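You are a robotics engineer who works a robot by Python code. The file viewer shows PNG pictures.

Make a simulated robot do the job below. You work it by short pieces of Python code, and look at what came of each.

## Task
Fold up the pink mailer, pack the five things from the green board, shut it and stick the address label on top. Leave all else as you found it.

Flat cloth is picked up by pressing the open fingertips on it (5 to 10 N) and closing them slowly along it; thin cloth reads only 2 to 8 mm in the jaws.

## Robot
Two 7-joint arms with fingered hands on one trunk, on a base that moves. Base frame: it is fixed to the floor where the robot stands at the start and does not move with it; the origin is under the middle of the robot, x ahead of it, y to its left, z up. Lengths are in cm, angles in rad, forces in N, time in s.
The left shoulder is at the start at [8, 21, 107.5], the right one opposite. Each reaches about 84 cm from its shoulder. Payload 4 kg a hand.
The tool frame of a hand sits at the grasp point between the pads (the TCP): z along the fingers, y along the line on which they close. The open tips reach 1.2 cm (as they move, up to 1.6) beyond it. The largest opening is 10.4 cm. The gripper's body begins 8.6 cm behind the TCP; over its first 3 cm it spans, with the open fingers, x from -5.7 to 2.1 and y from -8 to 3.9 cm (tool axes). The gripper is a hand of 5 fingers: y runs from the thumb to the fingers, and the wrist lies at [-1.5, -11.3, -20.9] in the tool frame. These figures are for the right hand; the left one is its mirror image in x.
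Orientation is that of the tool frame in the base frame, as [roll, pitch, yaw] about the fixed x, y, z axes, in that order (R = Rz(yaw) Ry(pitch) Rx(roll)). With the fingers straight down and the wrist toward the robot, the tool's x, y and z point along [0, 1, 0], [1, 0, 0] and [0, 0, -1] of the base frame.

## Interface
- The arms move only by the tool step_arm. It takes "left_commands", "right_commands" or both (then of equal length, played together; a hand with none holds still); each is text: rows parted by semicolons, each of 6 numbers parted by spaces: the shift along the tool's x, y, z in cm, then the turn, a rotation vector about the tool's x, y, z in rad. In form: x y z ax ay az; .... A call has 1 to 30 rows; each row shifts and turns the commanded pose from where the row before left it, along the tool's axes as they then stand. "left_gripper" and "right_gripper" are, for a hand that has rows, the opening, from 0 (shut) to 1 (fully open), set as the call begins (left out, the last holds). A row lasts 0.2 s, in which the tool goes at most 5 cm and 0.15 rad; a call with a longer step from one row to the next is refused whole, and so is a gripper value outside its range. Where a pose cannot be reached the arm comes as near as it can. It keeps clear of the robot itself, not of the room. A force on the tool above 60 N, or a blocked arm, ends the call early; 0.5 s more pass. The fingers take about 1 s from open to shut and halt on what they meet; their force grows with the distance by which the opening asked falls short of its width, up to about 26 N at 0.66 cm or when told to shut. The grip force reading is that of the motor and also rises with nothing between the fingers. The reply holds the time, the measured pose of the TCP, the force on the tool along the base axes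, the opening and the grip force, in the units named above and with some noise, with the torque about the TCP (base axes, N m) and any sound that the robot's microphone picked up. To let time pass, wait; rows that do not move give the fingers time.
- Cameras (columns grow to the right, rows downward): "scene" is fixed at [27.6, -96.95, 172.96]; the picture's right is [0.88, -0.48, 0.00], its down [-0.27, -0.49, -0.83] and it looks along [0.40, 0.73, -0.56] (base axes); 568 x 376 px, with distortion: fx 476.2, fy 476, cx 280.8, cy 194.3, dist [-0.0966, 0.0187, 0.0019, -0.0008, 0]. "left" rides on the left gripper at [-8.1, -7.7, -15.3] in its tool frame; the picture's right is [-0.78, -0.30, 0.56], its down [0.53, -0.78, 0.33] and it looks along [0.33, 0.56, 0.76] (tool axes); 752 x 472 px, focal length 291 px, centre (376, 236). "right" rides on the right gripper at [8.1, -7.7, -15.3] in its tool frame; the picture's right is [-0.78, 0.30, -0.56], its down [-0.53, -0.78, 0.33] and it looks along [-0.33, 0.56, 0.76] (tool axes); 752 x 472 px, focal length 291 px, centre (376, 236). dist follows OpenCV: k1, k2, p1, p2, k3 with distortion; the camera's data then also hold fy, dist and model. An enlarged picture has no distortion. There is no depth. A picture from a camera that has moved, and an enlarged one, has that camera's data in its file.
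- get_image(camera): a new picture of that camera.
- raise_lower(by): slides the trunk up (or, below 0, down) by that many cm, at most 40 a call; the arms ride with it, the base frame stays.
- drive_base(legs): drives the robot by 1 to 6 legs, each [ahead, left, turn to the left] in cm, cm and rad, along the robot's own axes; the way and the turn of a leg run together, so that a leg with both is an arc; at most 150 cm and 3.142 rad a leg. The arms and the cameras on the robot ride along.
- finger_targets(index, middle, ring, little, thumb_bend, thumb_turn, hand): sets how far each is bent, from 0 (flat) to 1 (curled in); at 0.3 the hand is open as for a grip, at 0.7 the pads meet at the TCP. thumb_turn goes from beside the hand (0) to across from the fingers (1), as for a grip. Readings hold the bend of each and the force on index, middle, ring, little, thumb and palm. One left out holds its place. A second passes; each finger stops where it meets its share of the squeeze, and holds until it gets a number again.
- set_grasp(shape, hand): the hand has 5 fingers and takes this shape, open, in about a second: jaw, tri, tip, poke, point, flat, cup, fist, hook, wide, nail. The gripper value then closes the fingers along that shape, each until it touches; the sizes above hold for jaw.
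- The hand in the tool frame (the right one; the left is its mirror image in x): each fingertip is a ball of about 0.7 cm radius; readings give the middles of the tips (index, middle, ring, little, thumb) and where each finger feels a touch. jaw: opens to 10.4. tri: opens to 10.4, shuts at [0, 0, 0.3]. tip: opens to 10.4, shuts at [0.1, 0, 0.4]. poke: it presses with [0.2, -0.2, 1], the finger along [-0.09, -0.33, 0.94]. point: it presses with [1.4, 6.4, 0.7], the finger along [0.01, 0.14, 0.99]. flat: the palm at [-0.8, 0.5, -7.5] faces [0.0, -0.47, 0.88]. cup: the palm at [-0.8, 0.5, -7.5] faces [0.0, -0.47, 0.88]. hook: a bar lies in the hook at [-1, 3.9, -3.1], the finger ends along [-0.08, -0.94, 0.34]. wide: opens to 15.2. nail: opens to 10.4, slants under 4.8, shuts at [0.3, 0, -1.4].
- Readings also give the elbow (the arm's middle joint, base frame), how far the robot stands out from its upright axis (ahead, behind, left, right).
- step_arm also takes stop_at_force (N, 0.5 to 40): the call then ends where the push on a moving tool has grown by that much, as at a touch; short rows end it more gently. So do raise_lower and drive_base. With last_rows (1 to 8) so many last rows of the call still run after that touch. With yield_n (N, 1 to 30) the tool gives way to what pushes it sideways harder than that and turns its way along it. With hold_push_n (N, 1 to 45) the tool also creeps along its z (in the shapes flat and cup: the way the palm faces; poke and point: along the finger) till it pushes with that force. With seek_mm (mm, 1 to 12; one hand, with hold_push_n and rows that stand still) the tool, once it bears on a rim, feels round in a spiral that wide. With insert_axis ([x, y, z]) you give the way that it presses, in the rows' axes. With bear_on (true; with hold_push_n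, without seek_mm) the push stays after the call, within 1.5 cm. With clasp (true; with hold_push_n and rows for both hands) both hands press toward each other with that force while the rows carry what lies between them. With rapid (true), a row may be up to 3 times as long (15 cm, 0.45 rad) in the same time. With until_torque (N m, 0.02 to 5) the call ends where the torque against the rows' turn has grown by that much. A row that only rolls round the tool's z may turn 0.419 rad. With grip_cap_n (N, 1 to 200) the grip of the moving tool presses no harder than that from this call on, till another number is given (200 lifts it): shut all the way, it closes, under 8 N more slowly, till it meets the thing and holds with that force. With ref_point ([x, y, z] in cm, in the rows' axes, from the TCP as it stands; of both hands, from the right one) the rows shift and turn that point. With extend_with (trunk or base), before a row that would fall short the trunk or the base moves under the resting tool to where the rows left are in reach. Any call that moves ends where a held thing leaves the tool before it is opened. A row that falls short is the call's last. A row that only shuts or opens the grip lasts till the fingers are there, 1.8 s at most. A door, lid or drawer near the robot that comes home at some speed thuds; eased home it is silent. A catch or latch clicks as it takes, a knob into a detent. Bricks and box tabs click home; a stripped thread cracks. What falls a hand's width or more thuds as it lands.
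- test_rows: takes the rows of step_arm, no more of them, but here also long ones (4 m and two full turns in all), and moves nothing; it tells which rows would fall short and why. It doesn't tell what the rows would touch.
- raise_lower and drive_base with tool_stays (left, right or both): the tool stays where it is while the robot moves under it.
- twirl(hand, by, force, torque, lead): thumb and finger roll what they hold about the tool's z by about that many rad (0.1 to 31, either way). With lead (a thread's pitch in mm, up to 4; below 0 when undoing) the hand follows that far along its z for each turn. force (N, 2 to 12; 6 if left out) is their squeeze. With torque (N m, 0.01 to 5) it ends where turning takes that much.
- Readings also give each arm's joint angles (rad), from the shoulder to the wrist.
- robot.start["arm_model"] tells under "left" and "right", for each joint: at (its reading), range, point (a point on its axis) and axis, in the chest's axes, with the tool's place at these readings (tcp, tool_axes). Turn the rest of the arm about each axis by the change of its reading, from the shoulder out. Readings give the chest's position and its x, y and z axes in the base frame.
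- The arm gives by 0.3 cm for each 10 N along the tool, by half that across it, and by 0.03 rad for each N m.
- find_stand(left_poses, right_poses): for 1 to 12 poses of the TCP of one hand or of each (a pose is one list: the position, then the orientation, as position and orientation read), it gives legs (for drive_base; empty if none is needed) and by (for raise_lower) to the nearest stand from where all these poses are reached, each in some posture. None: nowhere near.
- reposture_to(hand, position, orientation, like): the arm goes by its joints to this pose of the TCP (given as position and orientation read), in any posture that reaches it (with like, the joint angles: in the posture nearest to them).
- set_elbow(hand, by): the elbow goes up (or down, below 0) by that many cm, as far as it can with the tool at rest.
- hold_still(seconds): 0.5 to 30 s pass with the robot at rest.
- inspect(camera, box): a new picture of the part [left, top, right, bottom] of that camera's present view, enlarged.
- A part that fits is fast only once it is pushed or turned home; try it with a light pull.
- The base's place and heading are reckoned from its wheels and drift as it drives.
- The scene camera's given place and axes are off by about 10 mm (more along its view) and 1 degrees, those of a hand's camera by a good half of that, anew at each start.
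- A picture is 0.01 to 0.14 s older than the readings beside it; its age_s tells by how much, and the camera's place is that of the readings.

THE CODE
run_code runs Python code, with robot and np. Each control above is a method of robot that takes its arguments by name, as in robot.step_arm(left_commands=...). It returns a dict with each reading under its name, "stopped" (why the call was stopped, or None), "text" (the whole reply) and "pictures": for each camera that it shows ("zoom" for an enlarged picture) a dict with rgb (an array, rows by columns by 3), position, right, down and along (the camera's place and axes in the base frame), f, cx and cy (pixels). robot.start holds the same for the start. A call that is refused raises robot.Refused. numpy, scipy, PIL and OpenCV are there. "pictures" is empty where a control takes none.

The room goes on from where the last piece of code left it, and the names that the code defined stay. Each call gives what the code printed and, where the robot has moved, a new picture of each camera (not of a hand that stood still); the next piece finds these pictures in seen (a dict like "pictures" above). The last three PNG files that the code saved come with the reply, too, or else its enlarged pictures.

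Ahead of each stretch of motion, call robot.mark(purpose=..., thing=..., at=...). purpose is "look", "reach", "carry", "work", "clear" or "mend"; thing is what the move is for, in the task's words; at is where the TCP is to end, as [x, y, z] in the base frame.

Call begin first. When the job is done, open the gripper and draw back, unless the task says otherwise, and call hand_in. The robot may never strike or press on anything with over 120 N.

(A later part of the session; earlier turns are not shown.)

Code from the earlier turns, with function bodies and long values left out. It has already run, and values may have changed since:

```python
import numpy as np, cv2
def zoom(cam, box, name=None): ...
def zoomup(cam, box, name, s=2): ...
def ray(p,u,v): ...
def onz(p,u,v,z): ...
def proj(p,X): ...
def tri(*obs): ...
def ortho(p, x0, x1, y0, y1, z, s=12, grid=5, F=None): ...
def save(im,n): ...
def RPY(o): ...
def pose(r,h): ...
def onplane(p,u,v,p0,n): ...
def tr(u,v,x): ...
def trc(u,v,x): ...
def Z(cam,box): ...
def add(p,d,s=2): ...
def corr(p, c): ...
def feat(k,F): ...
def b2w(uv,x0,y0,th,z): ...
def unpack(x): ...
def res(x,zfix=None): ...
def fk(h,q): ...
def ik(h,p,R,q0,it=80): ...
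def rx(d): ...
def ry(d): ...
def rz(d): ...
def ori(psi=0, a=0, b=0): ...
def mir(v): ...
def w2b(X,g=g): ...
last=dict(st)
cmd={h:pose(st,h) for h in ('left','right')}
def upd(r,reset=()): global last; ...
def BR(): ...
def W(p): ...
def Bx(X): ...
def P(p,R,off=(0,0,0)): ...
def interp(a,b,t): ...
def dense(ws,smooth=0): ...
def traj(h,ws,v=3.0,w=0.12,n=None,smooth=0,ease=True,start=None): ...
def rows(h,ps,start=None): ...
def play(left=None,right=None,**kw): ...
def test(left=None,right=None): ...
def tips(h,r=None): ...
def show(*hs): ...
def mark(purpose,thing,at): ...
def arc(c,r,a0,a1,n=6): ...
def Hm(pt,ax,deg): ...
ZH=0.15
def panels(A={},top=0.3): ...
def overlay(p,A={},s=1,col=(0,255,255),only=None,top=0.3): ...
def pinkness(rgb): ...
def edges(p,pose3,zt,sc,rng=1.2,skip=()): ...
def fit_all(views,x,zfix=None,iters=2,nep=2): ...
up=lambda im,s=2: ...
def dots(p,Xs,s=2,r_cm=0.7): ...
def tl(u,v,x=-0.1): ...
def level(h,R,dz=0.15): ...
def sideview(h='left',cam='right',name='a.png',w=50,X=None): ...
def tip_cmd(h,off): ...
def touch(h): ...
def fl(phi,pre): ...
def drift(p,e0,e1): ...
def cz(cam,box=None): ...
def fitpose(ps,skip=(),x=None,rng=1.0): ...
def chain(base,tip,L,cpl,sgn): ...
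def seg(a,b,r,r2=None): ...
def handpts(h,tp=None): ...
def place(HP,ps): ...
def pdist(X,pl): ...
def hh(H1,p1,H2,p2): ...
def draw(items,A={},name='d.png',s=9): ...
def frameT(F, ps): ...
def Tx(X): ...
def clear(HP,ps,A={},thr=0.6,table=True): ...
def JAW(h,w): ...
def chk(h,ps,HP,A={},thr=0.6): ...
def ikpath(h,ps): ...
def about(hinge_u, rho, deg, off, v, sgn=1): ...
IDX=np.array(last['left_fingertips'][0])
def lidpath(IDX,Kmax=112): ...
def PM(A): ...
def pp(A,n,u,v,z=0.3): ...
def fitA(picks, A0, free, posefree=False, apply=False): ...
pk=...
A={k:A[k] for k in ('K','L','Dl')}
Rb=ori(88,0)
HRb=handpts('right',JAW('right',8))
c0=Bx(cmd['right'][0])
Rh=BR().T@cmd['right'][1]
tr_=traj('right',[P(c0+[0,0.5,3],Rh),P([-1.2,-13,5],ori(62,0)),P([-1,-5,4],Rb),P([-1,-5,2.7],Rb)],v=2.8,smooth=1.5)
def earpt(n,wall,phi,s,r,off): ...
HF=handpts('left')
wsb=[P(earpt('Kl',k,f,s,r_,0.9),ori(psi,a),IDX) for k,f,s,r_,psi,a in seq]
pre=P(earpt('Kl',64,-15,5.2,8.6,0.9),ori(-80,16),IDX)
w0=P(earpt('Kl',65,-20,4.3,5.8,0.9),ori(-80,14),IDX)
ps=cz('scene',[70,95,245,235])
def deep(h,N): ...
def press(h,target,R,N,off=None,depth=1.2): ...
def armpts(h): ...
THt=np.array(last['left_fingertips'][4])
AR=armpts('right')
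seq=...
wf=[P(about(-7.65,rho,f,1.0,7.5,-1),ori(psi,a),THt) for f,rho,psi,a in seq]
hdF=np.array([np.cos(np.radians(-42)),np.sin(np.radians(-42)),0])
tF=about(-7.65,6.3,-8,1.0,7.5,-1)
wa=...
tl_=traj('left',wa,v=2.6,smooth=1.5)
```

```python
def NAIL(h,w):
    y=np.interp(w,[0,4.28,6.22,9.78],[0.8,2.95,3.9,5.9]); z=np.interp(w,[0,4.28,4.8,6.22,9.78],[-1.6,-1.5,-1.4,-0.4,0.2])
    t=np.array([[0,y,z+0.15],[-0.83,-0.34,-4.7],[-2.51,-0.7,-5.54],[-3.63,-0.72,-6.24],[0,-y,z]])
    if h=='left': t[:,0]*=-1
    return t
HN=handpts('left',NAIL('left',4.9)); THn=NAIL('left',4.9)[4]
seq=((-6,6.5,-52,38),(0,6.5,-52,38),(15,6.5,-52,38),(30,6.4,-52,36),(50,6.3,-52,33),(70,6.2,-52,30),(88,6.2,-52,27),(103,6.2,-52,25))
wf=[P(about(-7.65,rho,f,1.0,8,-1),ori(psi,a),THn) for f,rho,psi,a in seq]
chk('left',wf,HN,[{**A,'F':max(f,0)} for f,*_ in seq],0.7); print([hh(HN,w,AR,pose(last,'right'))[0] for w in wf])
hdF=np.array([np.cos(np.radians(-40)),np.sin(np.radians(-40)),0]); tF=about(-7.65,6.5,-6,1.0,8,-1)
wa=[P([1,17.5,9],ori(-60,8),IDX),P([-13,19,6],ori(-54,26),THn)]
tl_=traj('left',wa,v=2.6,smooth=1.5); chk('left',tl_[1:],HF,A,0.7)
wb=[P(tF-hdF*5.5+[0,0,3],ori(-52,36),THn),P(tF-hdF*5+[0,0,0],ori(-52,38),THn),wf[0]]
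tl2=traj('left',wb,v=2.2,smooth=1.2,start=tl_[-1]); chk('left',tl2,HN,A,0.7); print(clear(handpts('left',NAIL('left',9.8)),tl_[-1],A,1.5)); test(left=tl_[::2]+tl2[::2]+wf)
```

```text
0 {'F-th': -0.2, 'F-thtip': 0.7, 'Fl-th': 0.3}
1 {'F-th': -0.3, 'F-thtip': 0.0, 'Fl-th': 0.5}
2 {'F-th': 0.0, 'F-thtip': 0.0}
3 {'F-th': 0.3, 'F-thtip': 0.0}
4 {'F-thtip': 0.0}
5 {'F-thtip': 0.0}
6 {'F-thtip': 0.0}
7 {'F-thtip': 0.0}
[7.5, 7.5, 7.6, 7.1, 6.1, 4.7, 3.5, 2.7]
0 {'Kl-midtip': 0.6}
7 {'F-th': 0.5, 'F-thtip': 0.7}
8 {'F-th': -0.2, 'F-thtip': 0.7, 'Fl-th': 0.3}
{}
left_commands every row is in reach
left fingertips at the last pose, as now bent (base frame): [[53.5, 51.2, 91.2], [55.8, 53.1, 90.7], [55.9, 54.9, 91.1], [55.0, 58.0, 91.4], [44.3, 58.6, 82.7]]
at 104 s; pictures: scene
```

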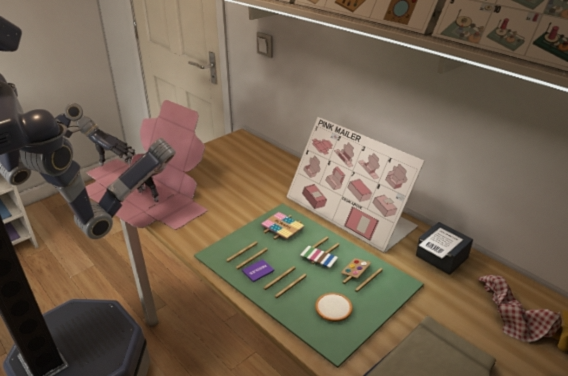

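```python
mark('reach','front wall of the pink mailer',wf[0][0])
r=play(left=tl_)
r=upd(robot.set_grasp(shape='nail',hand='left'))
seq=((-6,6.95,-52,39),(0,6.9,-52,39),(15,6.7,-52,38),(30,6.45,-52,36),(50,6.3,-52,33),(70,6.2,-52,30),(88,6.2,-52,27),(103,6.2,-52,25))
wf=[P(about(-7.65,rho,f,1.0,7.7,-1),ori(psi,a),THn) for f,rho,psi,a in seq]; tF=about(-7.65,6.95,-6,1.0,7.7,-1)
wb=[P(tF-hdF*5.5+[0,0,4],ori(-52,36),THn),P(tF-hdF*5+[0,0,0.2],ori(-52,39),THn)]
r=play(left=traj('left',wb,v=2.0,smooth=1.2),left_gripper=0.47); show('left'); print(last['left_fingertips'])
THn=np.array(last['left_fingertips'][4]); HN=handpts('left')
wf=[P(about(-7.65,rho,f,1.0,7.7,-1),ori(psi,a),THn) for f,rho,psi,a in seq]
tl2=traj('left',[wf[0]],v=1.2); chk('left',tl2,HN,A,0.7)
pl_=cz('left'); save(overlay(pl_,A),'a.png')
```

```text
left joints allow a turn about the tool's z of: [0.524, -0.873]
left joints allow a turn about the tool's z of: [0.0, -0.524]
left tcp [-16.3    8.19   0.01] err [-0.09 -0.07  0.37] 0.003 F [-0.73  0.04 -0.2 ] w 4.89 ff [0.1, 0.0, 0.0, 0.0, 0.1, 0.0] 
   idx [-15.44   6.89   3.14] mid [-17.66  11.34   3.44] th [-18.43  10.84  -0.86] q [ 1.27 -0.96 -0.06  2.06  1.08 -1.83 -2.15]
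[[-0.12, 3.18, -1.46], [0.87, -0.43, -4.75], [2.38, -0.73, -5.49], [3.6, -0.83, -6.2], [-0.04, -3.19, -1.46]]
3 {'F-thtip': 0.7}
4 {'F-th': 0.6}
5 {'F-th': 0.2}
at 110 s; pictures: scene, left, a.png
```

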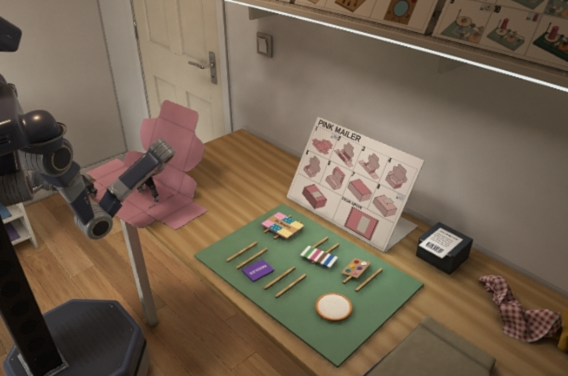

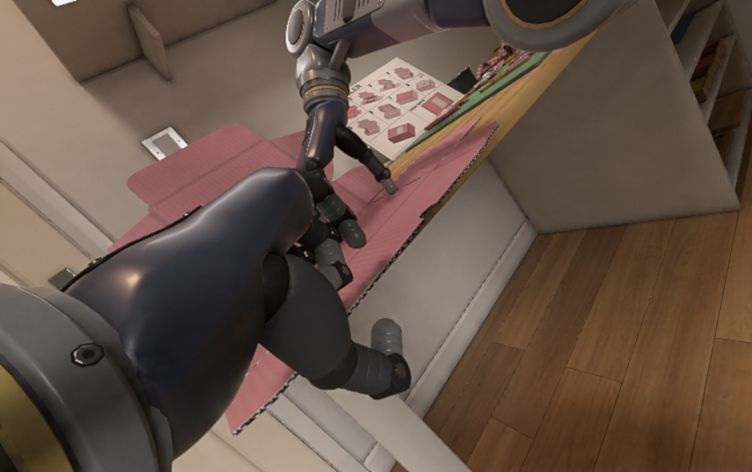

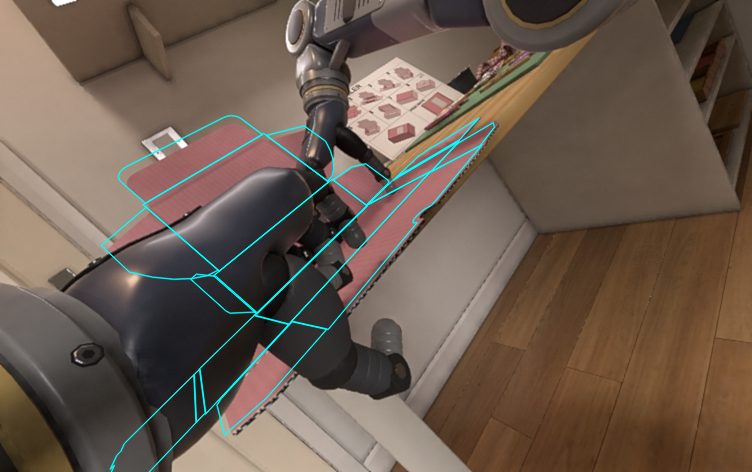

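```python
cmd['left']=pose(last,'left')
mark('work','front wall of the pink mailer',wf[-1][0])
tl2=traj('left',[P(tF-hdF*2.5+[0,0,-0.1],ori(-52,39),THn)]+wf[:4],v=0.8,w=0.08,smooth=0.6)
r=play(left=tl2); show(); print(r.get('left_touch'),last['left_fingertips'][4])
```

```text
left joints allow a turn about the tool's z of: [0.0, -0.175]
left tcp [-11.61   5.08   3.03] err [-0.02  0.06 -0.17] 0.008 F [-4.51  1.96 -3.1 ] w 4.89 ff [0.0, 0.1, 0.0, 0.1, 5.8, 0.0] 
   idx [-10.65   3.68   6.09] mid [-12.87   8.11   6.6 ] th [-13.82   7.8    2.22] q [ 1.3  -1.04 -0.35  2.16  0.89 -1.66 -2.01]
right tcp [-1.04 -5.25  1.39] err [ 0.1  -0.27  0.92] 0.008 F [ 1.17  0.02 18.7 ] w 7.88 ff [0.8, 9.0, 0.1, 0.0, 9.0, 0.0] 
   idx [-1.4  -0.64  1.08] mid [ 0.23 -0.64  1.11] th [-1.29 -9.93  0.99] q [-0.4   0.38  0.39  1.66  0.56 -1.95 -1.37]
[None, None, None, None, [0.89, -4.54, -3.47]] [-0.06, -3.3, -1.43]
at 113 s; pictures: scene, left
```

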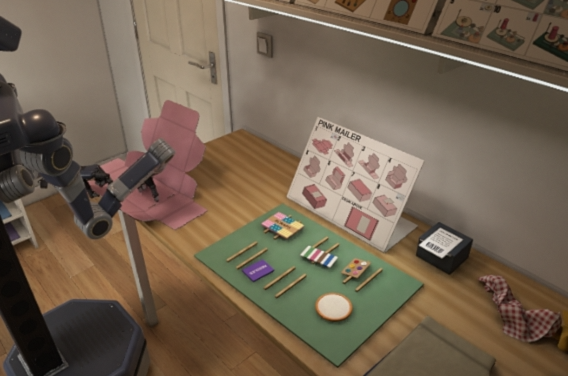

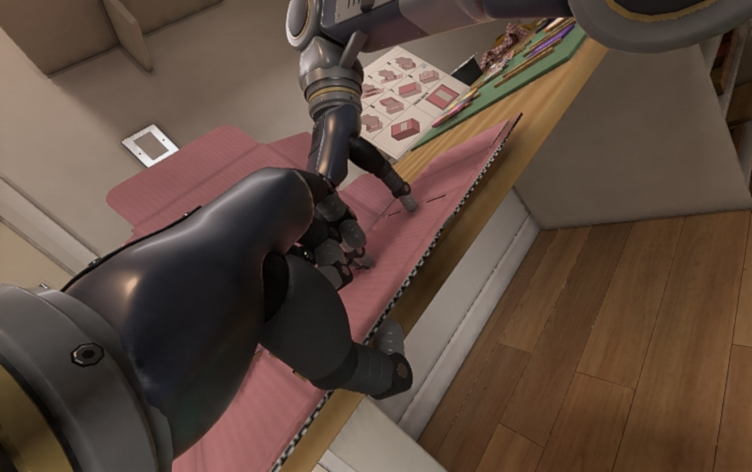

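```python
seq=((42,6.6,-52,35),(56,6.5,-52,33),(72,6.4,-52,30),(88,6.3,-52,27),(103,6.3,-52,25))
wf2=[P(about(-7.65,rho,f,1.0,7.7,-1),ori(psi,a),THn) for f,rho,psi,a in seq]
r=play(left=traj('left',wf2,v=1.0,w=0.08,smooth=0.6)); show(); print(r.get('left_touch'))
ps=cz('scene',[70,95,245,235]); save(overlay(ps,{**A,'F':103},s=2),'a.png')
```

```text
left joints allow a turn about the tool's z of: [0.873, -0.175]
left tcp [-4.99  4.85  6.53] err [ 0.03 -0.11 -0.01] 0.005 F [-4.05  0.22 -0.3 ] w 4.85 ff [0.0, 0.0, 0.1, 0.0, 3.9, 0.0] 
   idx [-3.68  2.99  9.2 ] mid [-5.76  7.28 10.65] th [-7.34  7.53  6.48] q [ 1.36 -0.87 -0.9   2.24  0.44 -1.53 -1.51]
right tcp [-1.03 -5.23  1.39] err [ 0.1  -0.26  0.92] 0.008 F [ 1.52 -0.2  19.7 ] w 7.88 ff [1.4, 9.0, 0.0, 0.0, 9.3, 0.0] 
   idx [-1.39 -0.62  1.09] mid [ 0.25 -0.62  1.11] th [ -1.19 -10.07   1.01] q [-0.4   0.38  0.39  1.66  0.56 -1.95 -1.36]
[None, None, None, None, [0.22, -2.83, -0.51]]
at 116 s; pictures: scene, left, a.png
```

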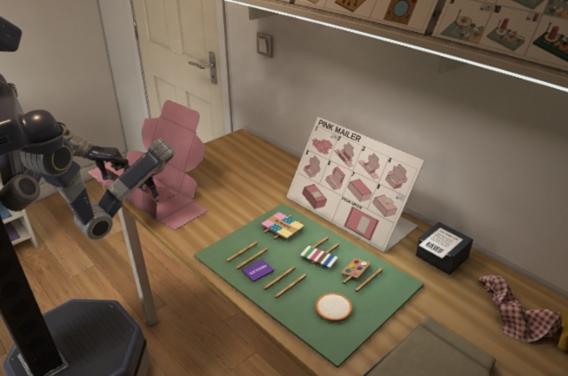

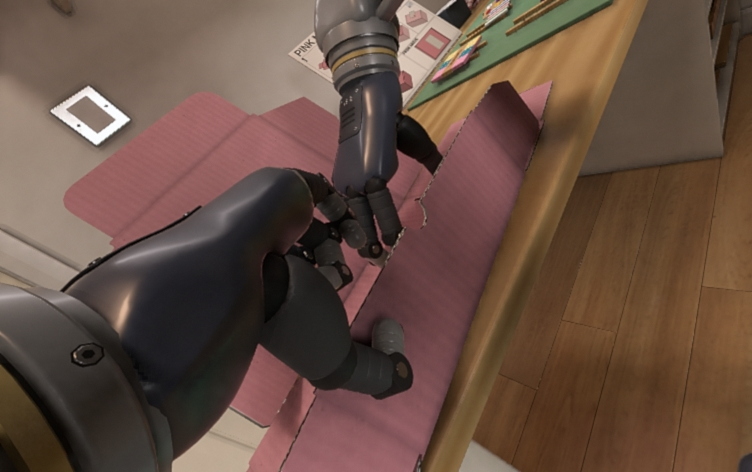

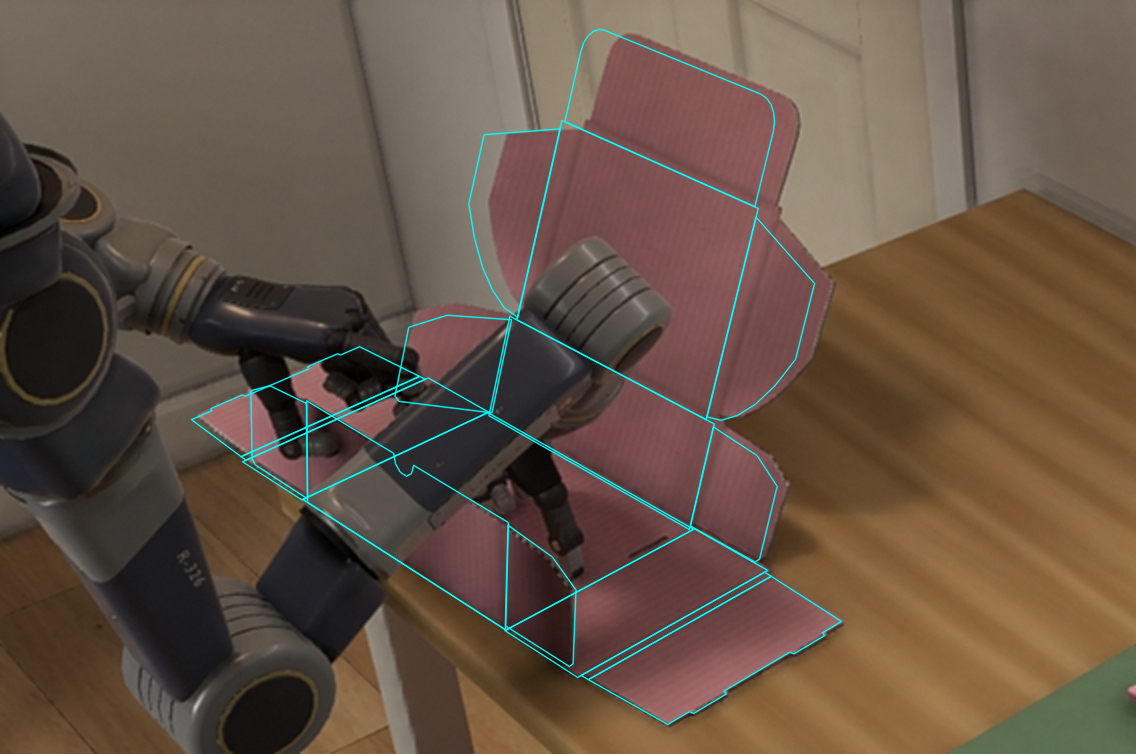

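```python
pk=[(ps,2,'L',30.16,10.7,586,121),(ps,2,'L',30.16,-10.7,779,208),(ps,2,'Dl',27.11,17.44,507,133),(ps,2,'Dr',27.11,-17.44,836,282),(ps,2,'Kr',13.48,-18.66,787,485),(ps,2,'Kl',13.48,18.66,415,313),(ps,2,'Kl',14.74,16.18,453,304),(ps,2,'L',15.5,-10.8,718,418)]
A=fitA(pk,A,['K','L','Dl','Kl']); print(last['time'])
HN=handpts('left')
w1=[P(about(-7.65,6.3,f,1.0,v,-1),ori(-52,a),THn) for f,v,a in ((85,8,26),(68,9.5,26),(52,13,26))]
chk('left',w1,HN,{**A,'F':66},0.7)
mark('clear','front wall of the pink mailer',w1[-1][0])
r=play(left=traj('left',w1,v=1.5,w=0.08,smooth=0.8)); show('left')
ps=cz('scene',[70,95,245,235]); save(overlay(ps,{**A,'F':66},s=2),'a.png'); pl_=cz('left'); save(overlay(pl_,{**A,'F':66}),'b.png')
```

```text
{'K': 58.7, 'L': 0.9, 'Dl': 8.3, 'Kl': 55.6} [0. 0. 0.] res cm [0.25 0.25 0.29 0.27 0.18 0.08 0.15 0.05]
115.6
0 {'F-th': -0.9, 'F-thtip': -0.9, 'Fl-th': 0.6}
1 {'F-thtip': -0.0}
2 {'F-midtip': -0.0, 'F-mid': -0.0, 'Fl-midtip': 0.0, 'Fl-mid': 0.0}
left joints allow a turn about the tool's z of: [1.047, -0.349]
left tcp [-9.91 10.48  4.46] err [ 0.22  0.22 -0.12] 0.005 F [ 0.6   0.22 -1.3 ] w 4.9 ff [0.1, 0.0, 0.0, 0.0, 0.0, 0.0] 
   idx [-8.65  8.66  7.17] mid [-10.73  12.97   8.54] th [-12.04  13.26   4.32] q [ 1.32 -0.84 -0.49  2.3   0.73 -1.73 -1.7 ]
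at 117 s; pictures: scene, left, a.png, b.png
```

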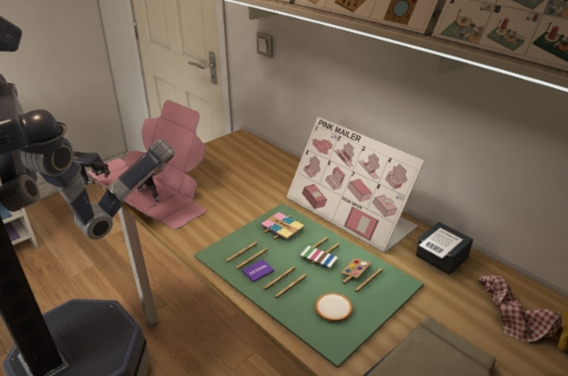

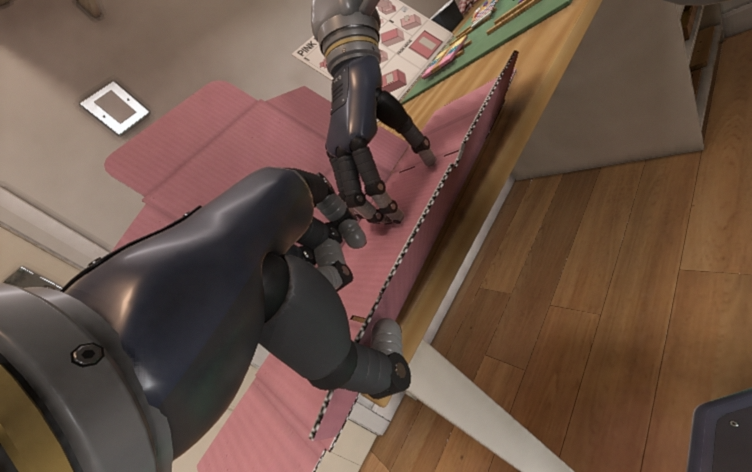

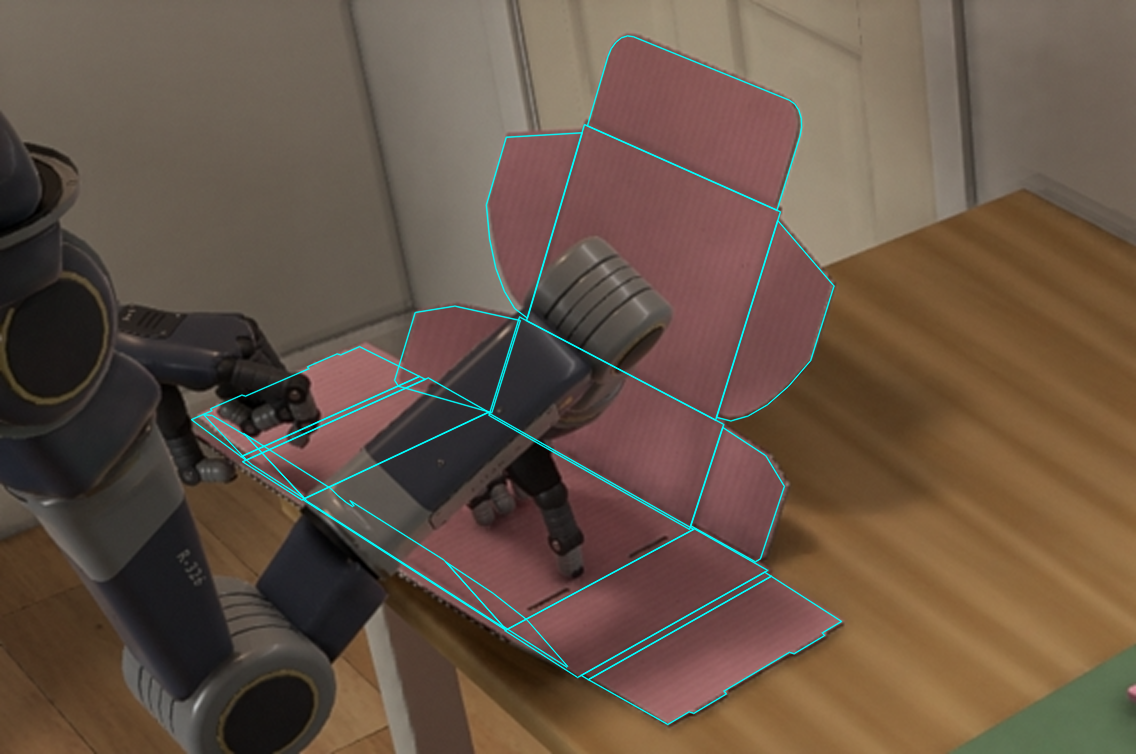

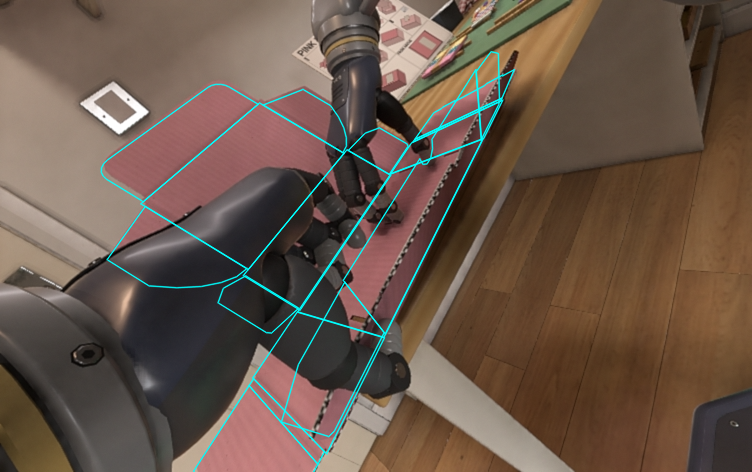

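```python
A['F']=52; cmd['left']=pose(last,'left')
pb=P([2.7,-5.3,1.35],Rb); AR=armpts('right')
for f in (110,135,155,172): print(f,{k:v for k,v in clear(HRb,pb,{**A,'F':f},1.5,False).items() if k[0]!='B'})
seq=((60,6.3,9.5,-52,26),(80,6.3,8.8,-52,26),(100,6.3,8.8,-52,24),(120,6.3,8.8,-50,20),(140,6.2,8.8,-48,16),(158,6.2,8.8,-46,13),(174,6.2,8.8,-45,12))
wf2=[P(about(-7.65,rho,f,1.0,v,-1),ori(psi,a),THn) for f,rho,v,psi,a in seq]
chk('left',wf2,HN,[{**A,'F':f} for f,*_ in seq],0.8); print([hh(HN,w,HRb,pb) for w in wf2]); test(left=wf2)
```

```text
110 {'K-littip': 0.9, 'Sr-thtip': 1.1}
135 {'K-littip': 0.9, 'Sr-thtip': 1.1}
155 {'K-littip': 0.9, 'Sr-thtip': 1.1}
172 {'K-littip': 0.9, 'Sr-thtip': 1.1}
0 {'F-thtip': 0.2}
1 {'F-thtip': 0.2}
2 {'F-thtip': 0.2}
3 {'F-thtip': 0.1}
4 {'F-thtip': 0.1}
5 {'F-thtip': 0.1}
6 {'B-thtip': 0.7, 'F-th': 0.5, 'F-thtip': 0.0}
[(9.1, np.str_('idx'), np.str_('idx')), (7.3, np.str_('idx'), np.str_('idx')), (5.6, np.str_('idx'), np.str_('idx')), (3.7, np.str_('idx'), np.str_('idx')), (2.2, np.str_('idx'), np.str_('idx')), (1.2, np.str_('idx'), np.str_('mid')), (0.7, np.str_('idx'), np.str_('mid'))]
left_commands every row is in reach
left fingertips at the last pose, as now bent (base frame): [[55.3, 58.0, 81.2], [52.0, 60.8, 83.7], [52.3, 62.4, 84.4], [52.5, 63.5, 85.1], [49.7, 60.9, 79.9]]
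at 117 s; pictures: scene
```

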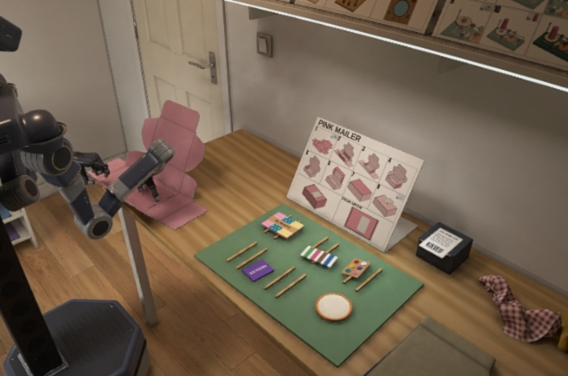

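```python
mark('reach','pink mailer',P([2.7,-5.9,1.35],Rb)[0])
r=play(right=traj('right',[P([-0.9,-5.3,2.4],Rb),P([2.7,-5.9,2.6],Rb),P([2.7,-5.9,2.1],Rb)],v=1.3,smooth=0.6)); show('right')
r=press('right',[2.7,-5.9,1.3],Rb,20)
seq=((60,6.3,10,-52,26),(80,6.3,9.3,-52,26),(100,6.3,9.2,-51,24),(120,6.3,9.2,-48,21),(140,6.2,9.3,-45,18),(158,6.2,9.4,-42,16),(174,6.2,9.4,-41,15))
wf2=[P(about(-7.65,rho,f,1.05,v,-1),ori(psi,a),THn) for f,rho,v,psi,a in seq]
mark('work','front wall of the pink mailer',wf2[-1][0])
r=play(left=traj('left',wf2[:4],v=1.5,w=0.08,smooth=0.6,ease=False))
r=play(left=traj('left',wf2[4:],v=0.5,w=0.08,smooth=0.6,ease=False),stop_at_force=9); show(); print(r.get('left_touch'))
ps=cz('scene',[70,95,245,235]); save(overlay(ps,{**A,'F':172},s=2),'a.png')
```

```text
right joints allow a turn about the tool's z of: [4.712, -2.269]
right tcp [ 2.68 -6.29  2.14] err [-0.02 -0.39  0.04] 0.014 F [ 0.03 -0.22  1.4 ] w 8.05 ff [0.0, 0.0, 0.0, 0.0, 0.1, 0.1] 
   idx [ 2.29 -1.53  1.65] mid [ 3.9  -1.7   1.68] th [  2.54 -11.13   1.86] q [-0.34  0.51  0.36  1.51  0.5  -1.98 -1.4 ]
STOP: stopped in row 4 (right hand): the force on the tool changed by as much as was asked; the commanded pose now lies on the row's line, as far along as the tool got
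right joints allow a turn about the tool's z of: [4.712, -2.269]|stopped in row 4 (right hand): the force on the tool changed by as much as was asked; the commanded pose now lies on the row's line, as far along as the tool got
right joints allow a turn about the tool's z of: [4.712, -2.269]
right tcp [ 2.66 -5.77  1.39] err [0. 0. 0.] 0.000 F [-2.02  0.27 20.8 ] w 7.98 ff [0.1, 12.0, 0.0, 0.0, 8.7, 0.1] 
   idx [ 2.24 -1.    0.99] mid [ 3.97 -1.13  1.1 ] th [  2.51 -10.64   1.05] q [-0.33  0.49  0.36  1.49  0.53 -1.94 -1.43]
left joints allow a turn about the tool's z of: [0.698, -0.349]
STOP: stopped in row 8 (left hand): the force on the tool changed by as much as was asked; the commanded pose now lies on the row's line, as far along as the tool got
left joints allow a turn about the tool's z of: [0.698, -0.524]|stopped in row 8 (left hand): the force on the tool changed by as much as was asked; the commanded pose now lies on the row's line, as far along as the tool got
left tcp [-0.96  6.87  4.61] err [0. 0. 0.] 0.000 F [-2.54 -1.88  3.8 ] w 4.87 ff [0.0, 0.1, 0.0, 0.0, 5.8, 0.0] 
   idx [0.85 4.99 6.94] mid [-1.68  8.75  9.02] th [-3.51  9.22  5.03] q [ 1.48 -0.84 -1.09  2.16  0.19 -1.41 -1.35]
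right tcp [ 2.7  -5.9   1.42] err [ 0.04 -0.14  0.93] 0.007 F [ 1.07 -0.89 19.4 ] w 7.81 ff [0.0, 12.8, 0.0, 0.0, 6.6, 0.1] 
   idx [ 2.31 -1.13  1.03] mid [ 4.07 -1.19  1.14] th [  2.54 -10.68   1.05] q [-0.33  0.49  0.36  1.49  0.52 -1.94 -1.42]
[None, None, None, None, [0.37, -2.71, -0.46]]
at 125 s; pictures: scene, right, left, a.png
```

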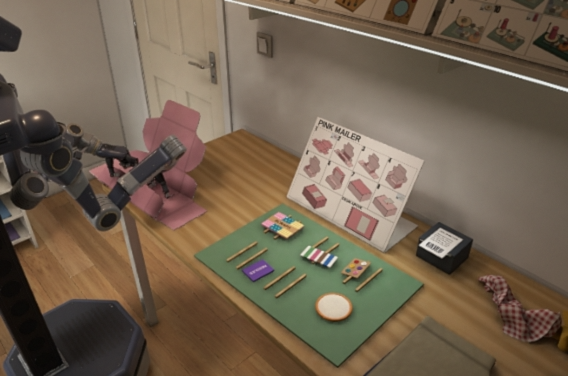

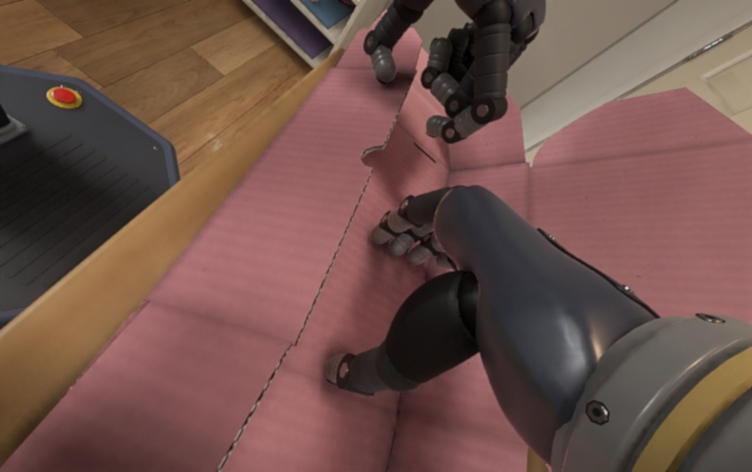

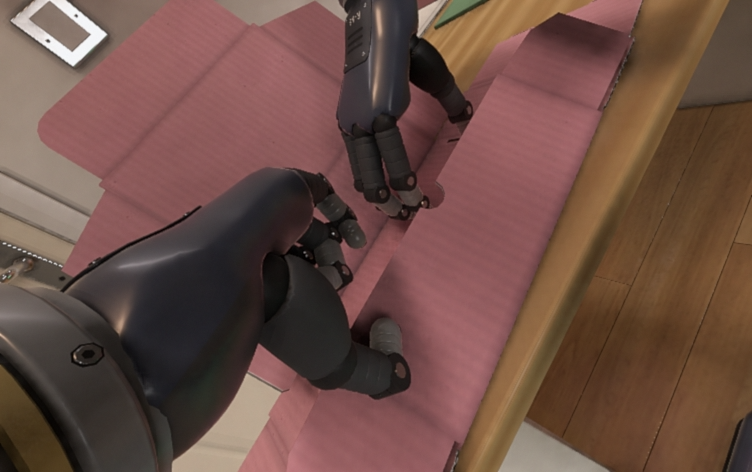

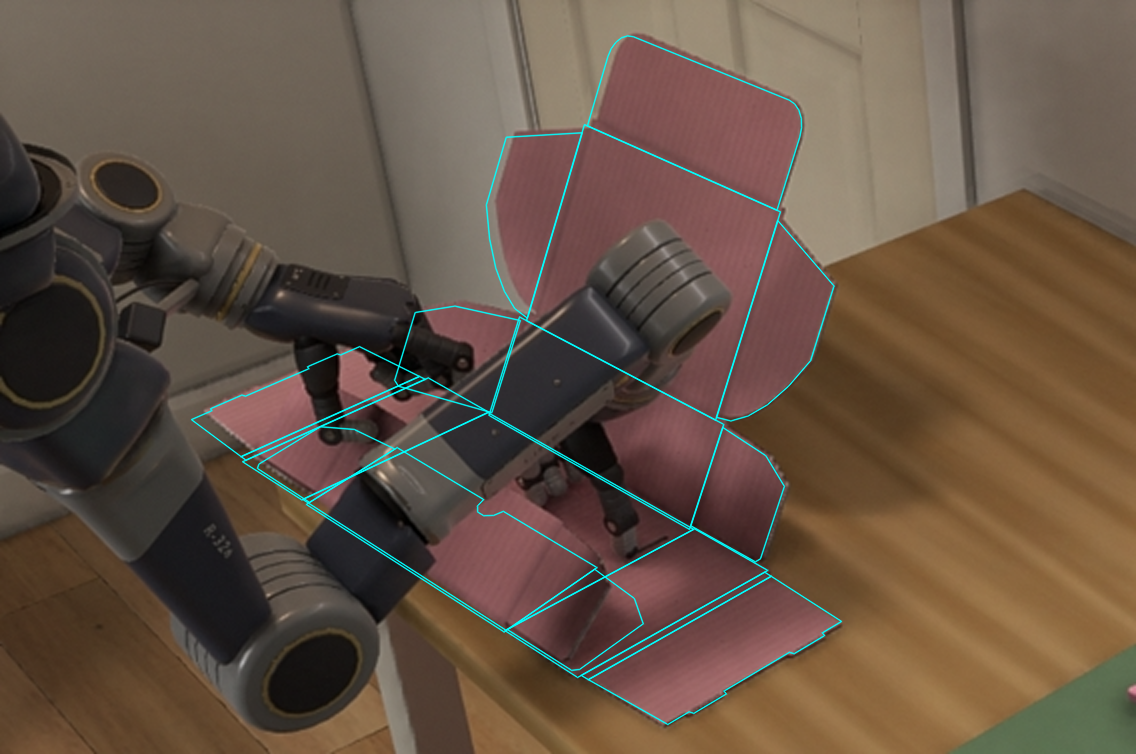

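```python
cmd['left']=pose(last,'left')
w1=[P(about(-7.65,rho,f,1.05,v,-1),ori(psi,a),THn) for f,rho,v,psi,a in ((120,6.3,9.3,-48,22),(100,6.2,9.4,-50,27),(80,6.0,9.8,-52,32),(66,5.8,11,-52,35),(58,5.6,14,-52,36),(56,5.5,16.4,-52,36))]
chk('left',w1[3:],HN,{**A,'F':70},0.7)
seq=((72,0,-52,36),(82,12,-52,35),(88,35,-55,35),(88,60,-62,35),(84,90,-72,35),(76,118,-80,35))
we=[P(earpt('Fl',f,e,5.4,4.9,1.05),ori(psi,a),THn) for f,e,psi,a in seq]
chk('left',we,HN,[{**A,'F':f,'Fl':e} for f,e,*_ in seq],0.7); test(left=w1+we)
mark('reach','front left ear of the pink mailer',w1[-1][0])
r=play(left=traj('left',w1,v=1.8,w=0.08,smooth=0.7)); show('left')
pl_=cz('left'); ps=cz('scene',[70,95,245,235]); save(overlay(ps,{**A,'F':70},s=2),'a.png'); save(overlay(pl_,{**A,'F':70}),'b.png')
```

```text
0 {'F-thtip': 0.6}
1 {'Fl-midtip': 0.1, 'Fl-mid': 0.1}
2 {'Fl-midtip': -0.0, 'Fl-mid': -0.0}
0 {'Fl-thtip': 0.2}
1 {'Fl-thtip': 0.2}
2 {'Fl-thtip': 0.2}
3 {'Fl-thtip': 0.1}
4 {'Fl-thtip': 0.1}
5 {'Fl-thtip': 0.0}
left_commands every row is in reach
left fingertips at the last pose, as now bent (base frame): [[49.4, 56.9, 87.9], [47.9, 61.6, 88.5], [49.0, 63.0, 89.0], [49.7, 64.0, 89.5], [46.9, 61.6, 84.2]]
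left joints allow a turn about the tool's z of: [0.873, -0.873]
left tcp [-9.35 13.93  4.6 ] err [ 0.09  0.22 -0.22] 0.006 F [-0.15  0.79  0.7 ] w 4.9 ff [0.0, 0.1, 0.0, 0.0, 0.0, 0.0] 
   idx [-8.39 12.5   7.64] mid [-10.47  16.83   8.23] th [-11.55  16.59   3.89] q [ 1.2  -0.63 -0.27  2.17  1.1  -1.78 -1.66]
at 128 s; pictures: scene, right, left, a.png, b.png
```

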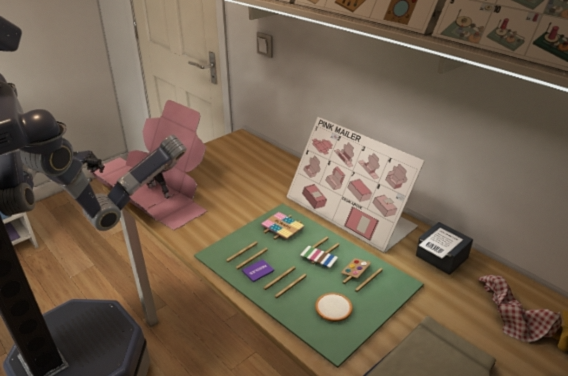

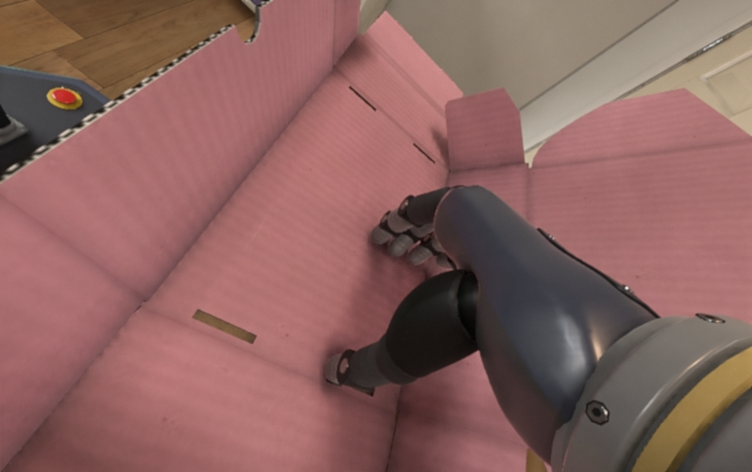

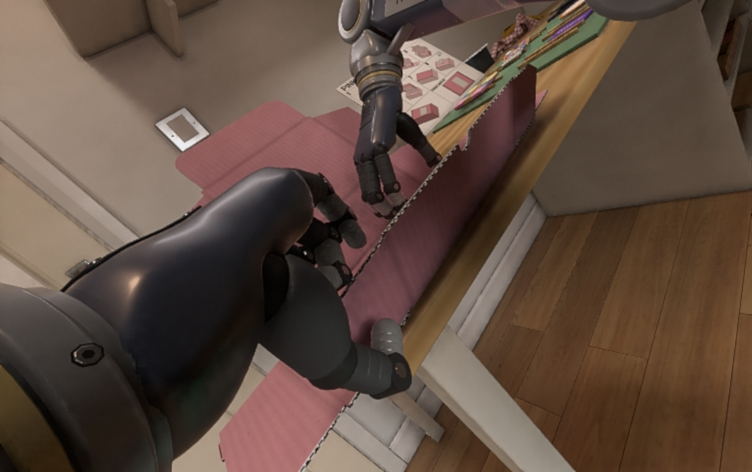

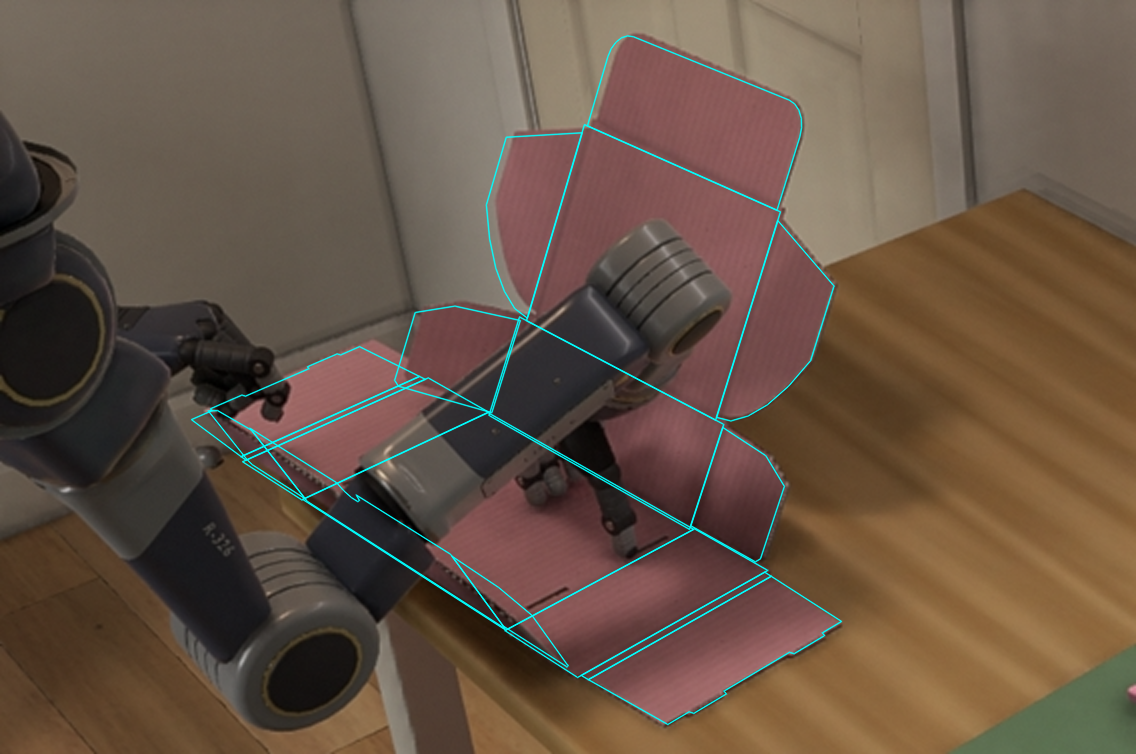

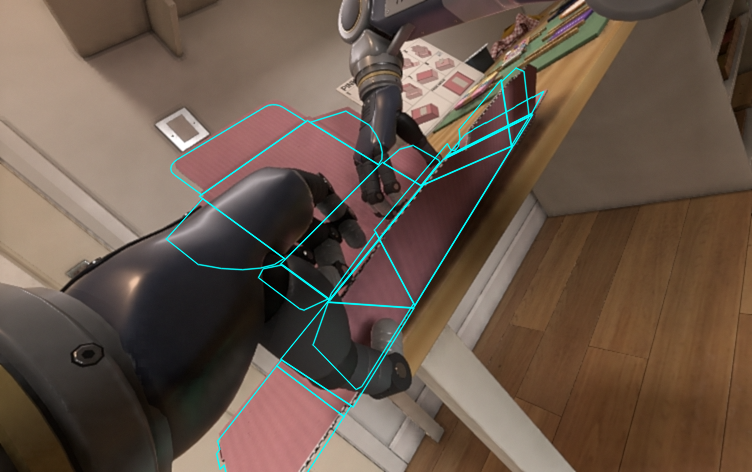

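```python
pr_=cz('right')
pk=[(ps,2,'Ir',7.04,-27.59,842,623),(ps,2,'Ir',-7.04,-27.59,666,725),(ps,2,'Il',7.04,27.59,373,342),(ps,2,'B',-4.03,-11.14,548,597),(ps,2,'Dl',27.11,17.44,513,131),(ps,2,'Dr',27.11,-17.44,836,283),(ps,2,'L',30.16,-10.7,782,209),
(pr_,1,'B',-4.03,-11.14,224,326),(pr_,1,'B',-4.03,11.14,363,98),(pr_,1,'B',4.03,11.14,424,153),(pr_,1,'B',-7.8,-11.6,144,301),(pr_,1,'F',-15.28,-1.14,233,27),(pr_,1,'Kl',13.48,18.66,504,89),(pr_,1,'L',15.5,10.8,530,166),
(pl_,1,'F',-15.28,1.14,457,147),(pl_,1,'Fr',-14.74,-16.18,528,66)]
A=fitA(pk,{**A,'F':63},['K','F','Kl'],True,apply=True)
cmd['left']=pose(last,'left')
seq=((64,0,-52,36),(78,12,-52,35),(85,35,-55,35),(85,60,-62,35),(80,90,-72,35),(70,118,-80,35))
we=[P(earpt('Fl',f,e,5.4,4.9,1.05),ori(psi,a),THn) for f,e,psi,a in seq]
chk('left',we,HN,[{**A,'F':f,'Fl':e} for f,e,*_ in seq],0.7)
mark('work','front left ear of the pink mailer',we[-1][0])
r=play(left=traj('left',we,v=1.2,w=0.08,smooth=0.6)); show()
```

```text
{'K': 60.0, 'F': 59.4, 'Kl': 50.8} [ 0.62  0.18 -1.25] res cm [0.13 0.2  0.1  0.03 0.13 0.16 0.04 0.17 0.1  0.08 0.17 0.43 0.05 0.15 0.17 0.36]
0 {'Fl-thtip': 0.2}
1 {'Fl-thtip': 0.2}
2 {'Fl-thtip': 0.2}
3 {'Fl-thtip': 0.1}
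4 {'Fl-thtip': 0.1}
5 {'Fl-thtip': 0.0}
left joints allow a turn about the tool's z of: [3.142, -0.873]
left tcp [-4.17  6.71  7.54] err [ 0.16 -0.08  0.03] 0.001 F [1.12 1.22 0.1 ] w 4.93 ff [0.1, 0.0, 0.0, 0.0, 0.9, 0.0] 
   idx [-3.97  4.95 10.56] mid [-3.8   9.74 11.21] th [-4.83 10.05  6.74] q [ 1.01 -0.01 -0.79  1.9   1.26 -1.64 -1.25]
right tcp [ 2.29 -6.03  1.56] err [ 0.11 -0.14  1.07] 0.009 F [-0.45 -1.75 20.9 ] w 8.34 ff [0.0, 14.6, 0.0, 0.1, 6.3, 0.0] 
   idx [ 1.79 -1.27  1.19] mid [ 3.45 -1.32  1.22] th [  2.23 -10.97   1.25] q [-0.33  0.49  0.36  1.49  0.53 -1.94 -1.43]
at 131 s; pictures: scene, left
```

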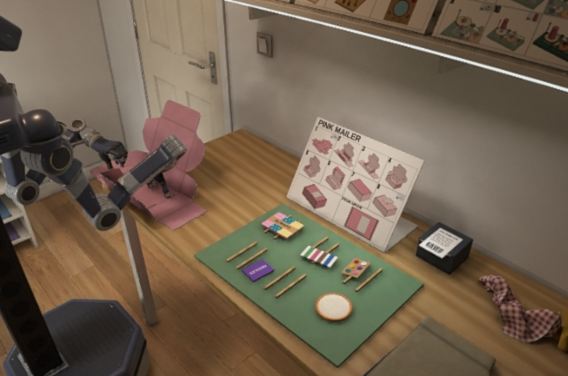

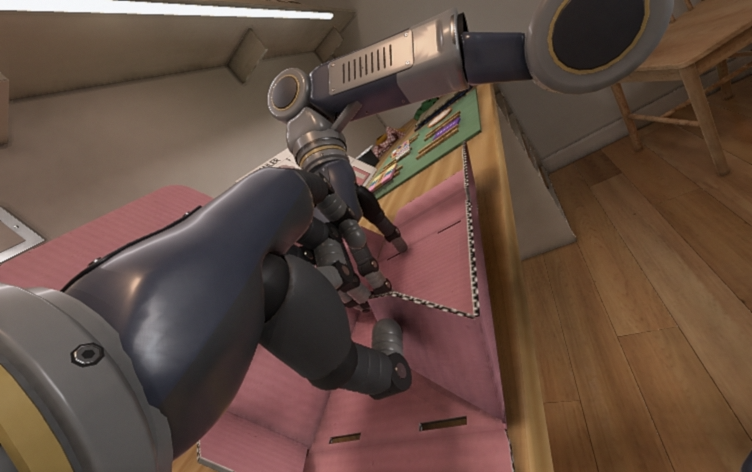

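```python
A.update(Fl=57,Kl=52,F=60,K=60); cmd['left']=pose(last,'left'); AR=armpts('right')
def sidept(n,S,I,u,vv,off):
    sv=1 if n=='l' else -1
    return pp({'S'+n:S,'I'+n:I},'I'+n,u,sv*vv,ZH-off)
u0=-2.2
seq=((-2,0,26.9,38),(0,0,26.8,38),(8,6,26.7,38),(20,10,26.6,38),(40,10,26.5,37),(60,10,26.4,36),(78,10,26.3,35),(90,12,26.3,34),(92,30,26.3,32),(92,50,26.3,30))
wsd=[P(sidept('l',S,I,u0,vv,1.05),ori(-88,a),THn) for S,I,vv,a in seq]
chk('left',wsd,HN,[{**A,'Sl':max(S,0),'Il':I,'Fl':max(57,S),'Kl':max(52,S)} for S,I,*_ in seq],0.7); print([hh(HN,w,AR,pose(last,'right'))[0] for w in wsd])
wa=[P(earpt('Fl',62,80,5.6,5.2,1.05),ori(-80,35),THn),P([-5.5,19,6.5],ori(-82,36),THn),P([-3,28,4],ori(-86,38),THn),P([u0,31,1.5],ori(-88,38),THn),P([u0,30.5,-1.4],ori(-88,38),THn),wsd[0]]
tl_=traj('left',wa,v=2.0,smooth=0.9); chk('left',tl_[3:],HN,A,0.6); test(left=tl_+wsd)
```

```text
0 {'Il-thtip': 0.6}
1 {'Il-th': 0.7, 'Il-thtip': 0.1}
2 {'Il-thtip': 0.1}
3 {'Il-thtip': 0.1}
4 {'Il-thtip': 0.1}
5 {'Il-thtip': 0.1}
6 {'Il-thtip': 0.1}
7 {'Il-thtip': 0.1}
8 {'Il-thtip': 0.1}
9 {'Il-thtip': 0.1}
[20.4, 20.3, 20.2, 19.9, 18.9, 16.9, 14.0, 11.6, 9.2, 6.9]
left_commands every row is in reach
left fingertips at the last pose, as now bent (base frame): [[52.1, 54.4, 94.1], [51.5, 59.1, 95.2], [52.7, 60.4, 95.7], [53.6, 61.2, 96.2], [50.3, 59.5, 90.8]]
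at 131 s; pictures: scene
```

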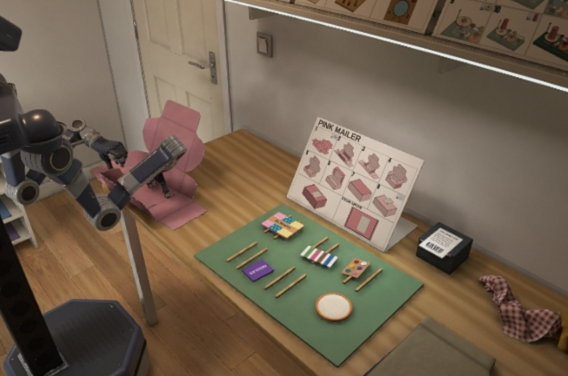

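```python
mark('reach','left side wall of the pink mailer',wsd[0][0])
r=play(left=tl_); show('left')
mark('work','left side wall of the pink mailer',wsd[7][0])
r=play(left=traj('left',wsd[1:8],v=1.4,w=0.08,smooth=0.7)); show()
ps=cz('scene',[70,95,245,235]); save(overlay(ps,{**A,'Sl':90,'Il':12,'Fl':90,'Kl':90},s=2),'a.png')
pr_=cz('right',[250,0,600,220]); save(overlay(pr_,{**A,'Sl':90,'Il':12,'Fl':90,'Kl':90}),'b.png')
```

```text
left joints allow a turn about the tool's z of: [1.571, -2.618]
left tcp [-2.25 23.31 -0.73] err [-0.21 -0.14 -0.12] 0.009 F [ 0.6   0.23 -0.4 ] w 4.83 ff [0.0, 0.0, 0.0, 0.1, 0.0, 0.1] 
   idx [-2.31 21.73  2.39] mid [-1.48 26.48  2.75] th [-2.52 26.65 -1.65] q [ 1.34  0.42 -0.98  1.26  1.64 -1.85 -1.72]
left joints allow a turn about the tool's z of: [2.618, -2.094]
left tcp [-2.18  8.19 15.19] err [-0.15  0.11 -0.06] 0.003 F [-0.37  1.48  0.1 ] w 4.84 ff [0.0, 0.1, 0.1, 0.0, 1.2, 0.0] 
   idx [-2.25  6.37 18.18] mid [-1.39 11.08 18.91] th [-2.43 11.59 14.53] q [ 1.03  0.5  -0.99  1.86  1.63 -1.51 -0.99]
right tcp [ 2.28 -6.02  1.54] err [ 0.1  -0.12  1.05] 0.004 F [ 0.33 -2.94 20.7 ] w 8.13 ff [0.2, 11.6, 0.0, 0.0, 8.8, 0.1] 
   idx [ 1.76 -1.26  1.14] mid [ 3.42 -1.3   1.16] th [  2.21 -10.68   1.18] q [-0.33  0.49  0.36  1.5   0.53 -1.94 -1.43]
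at 139 s; pictures: scene, left, a.png, b.png
```

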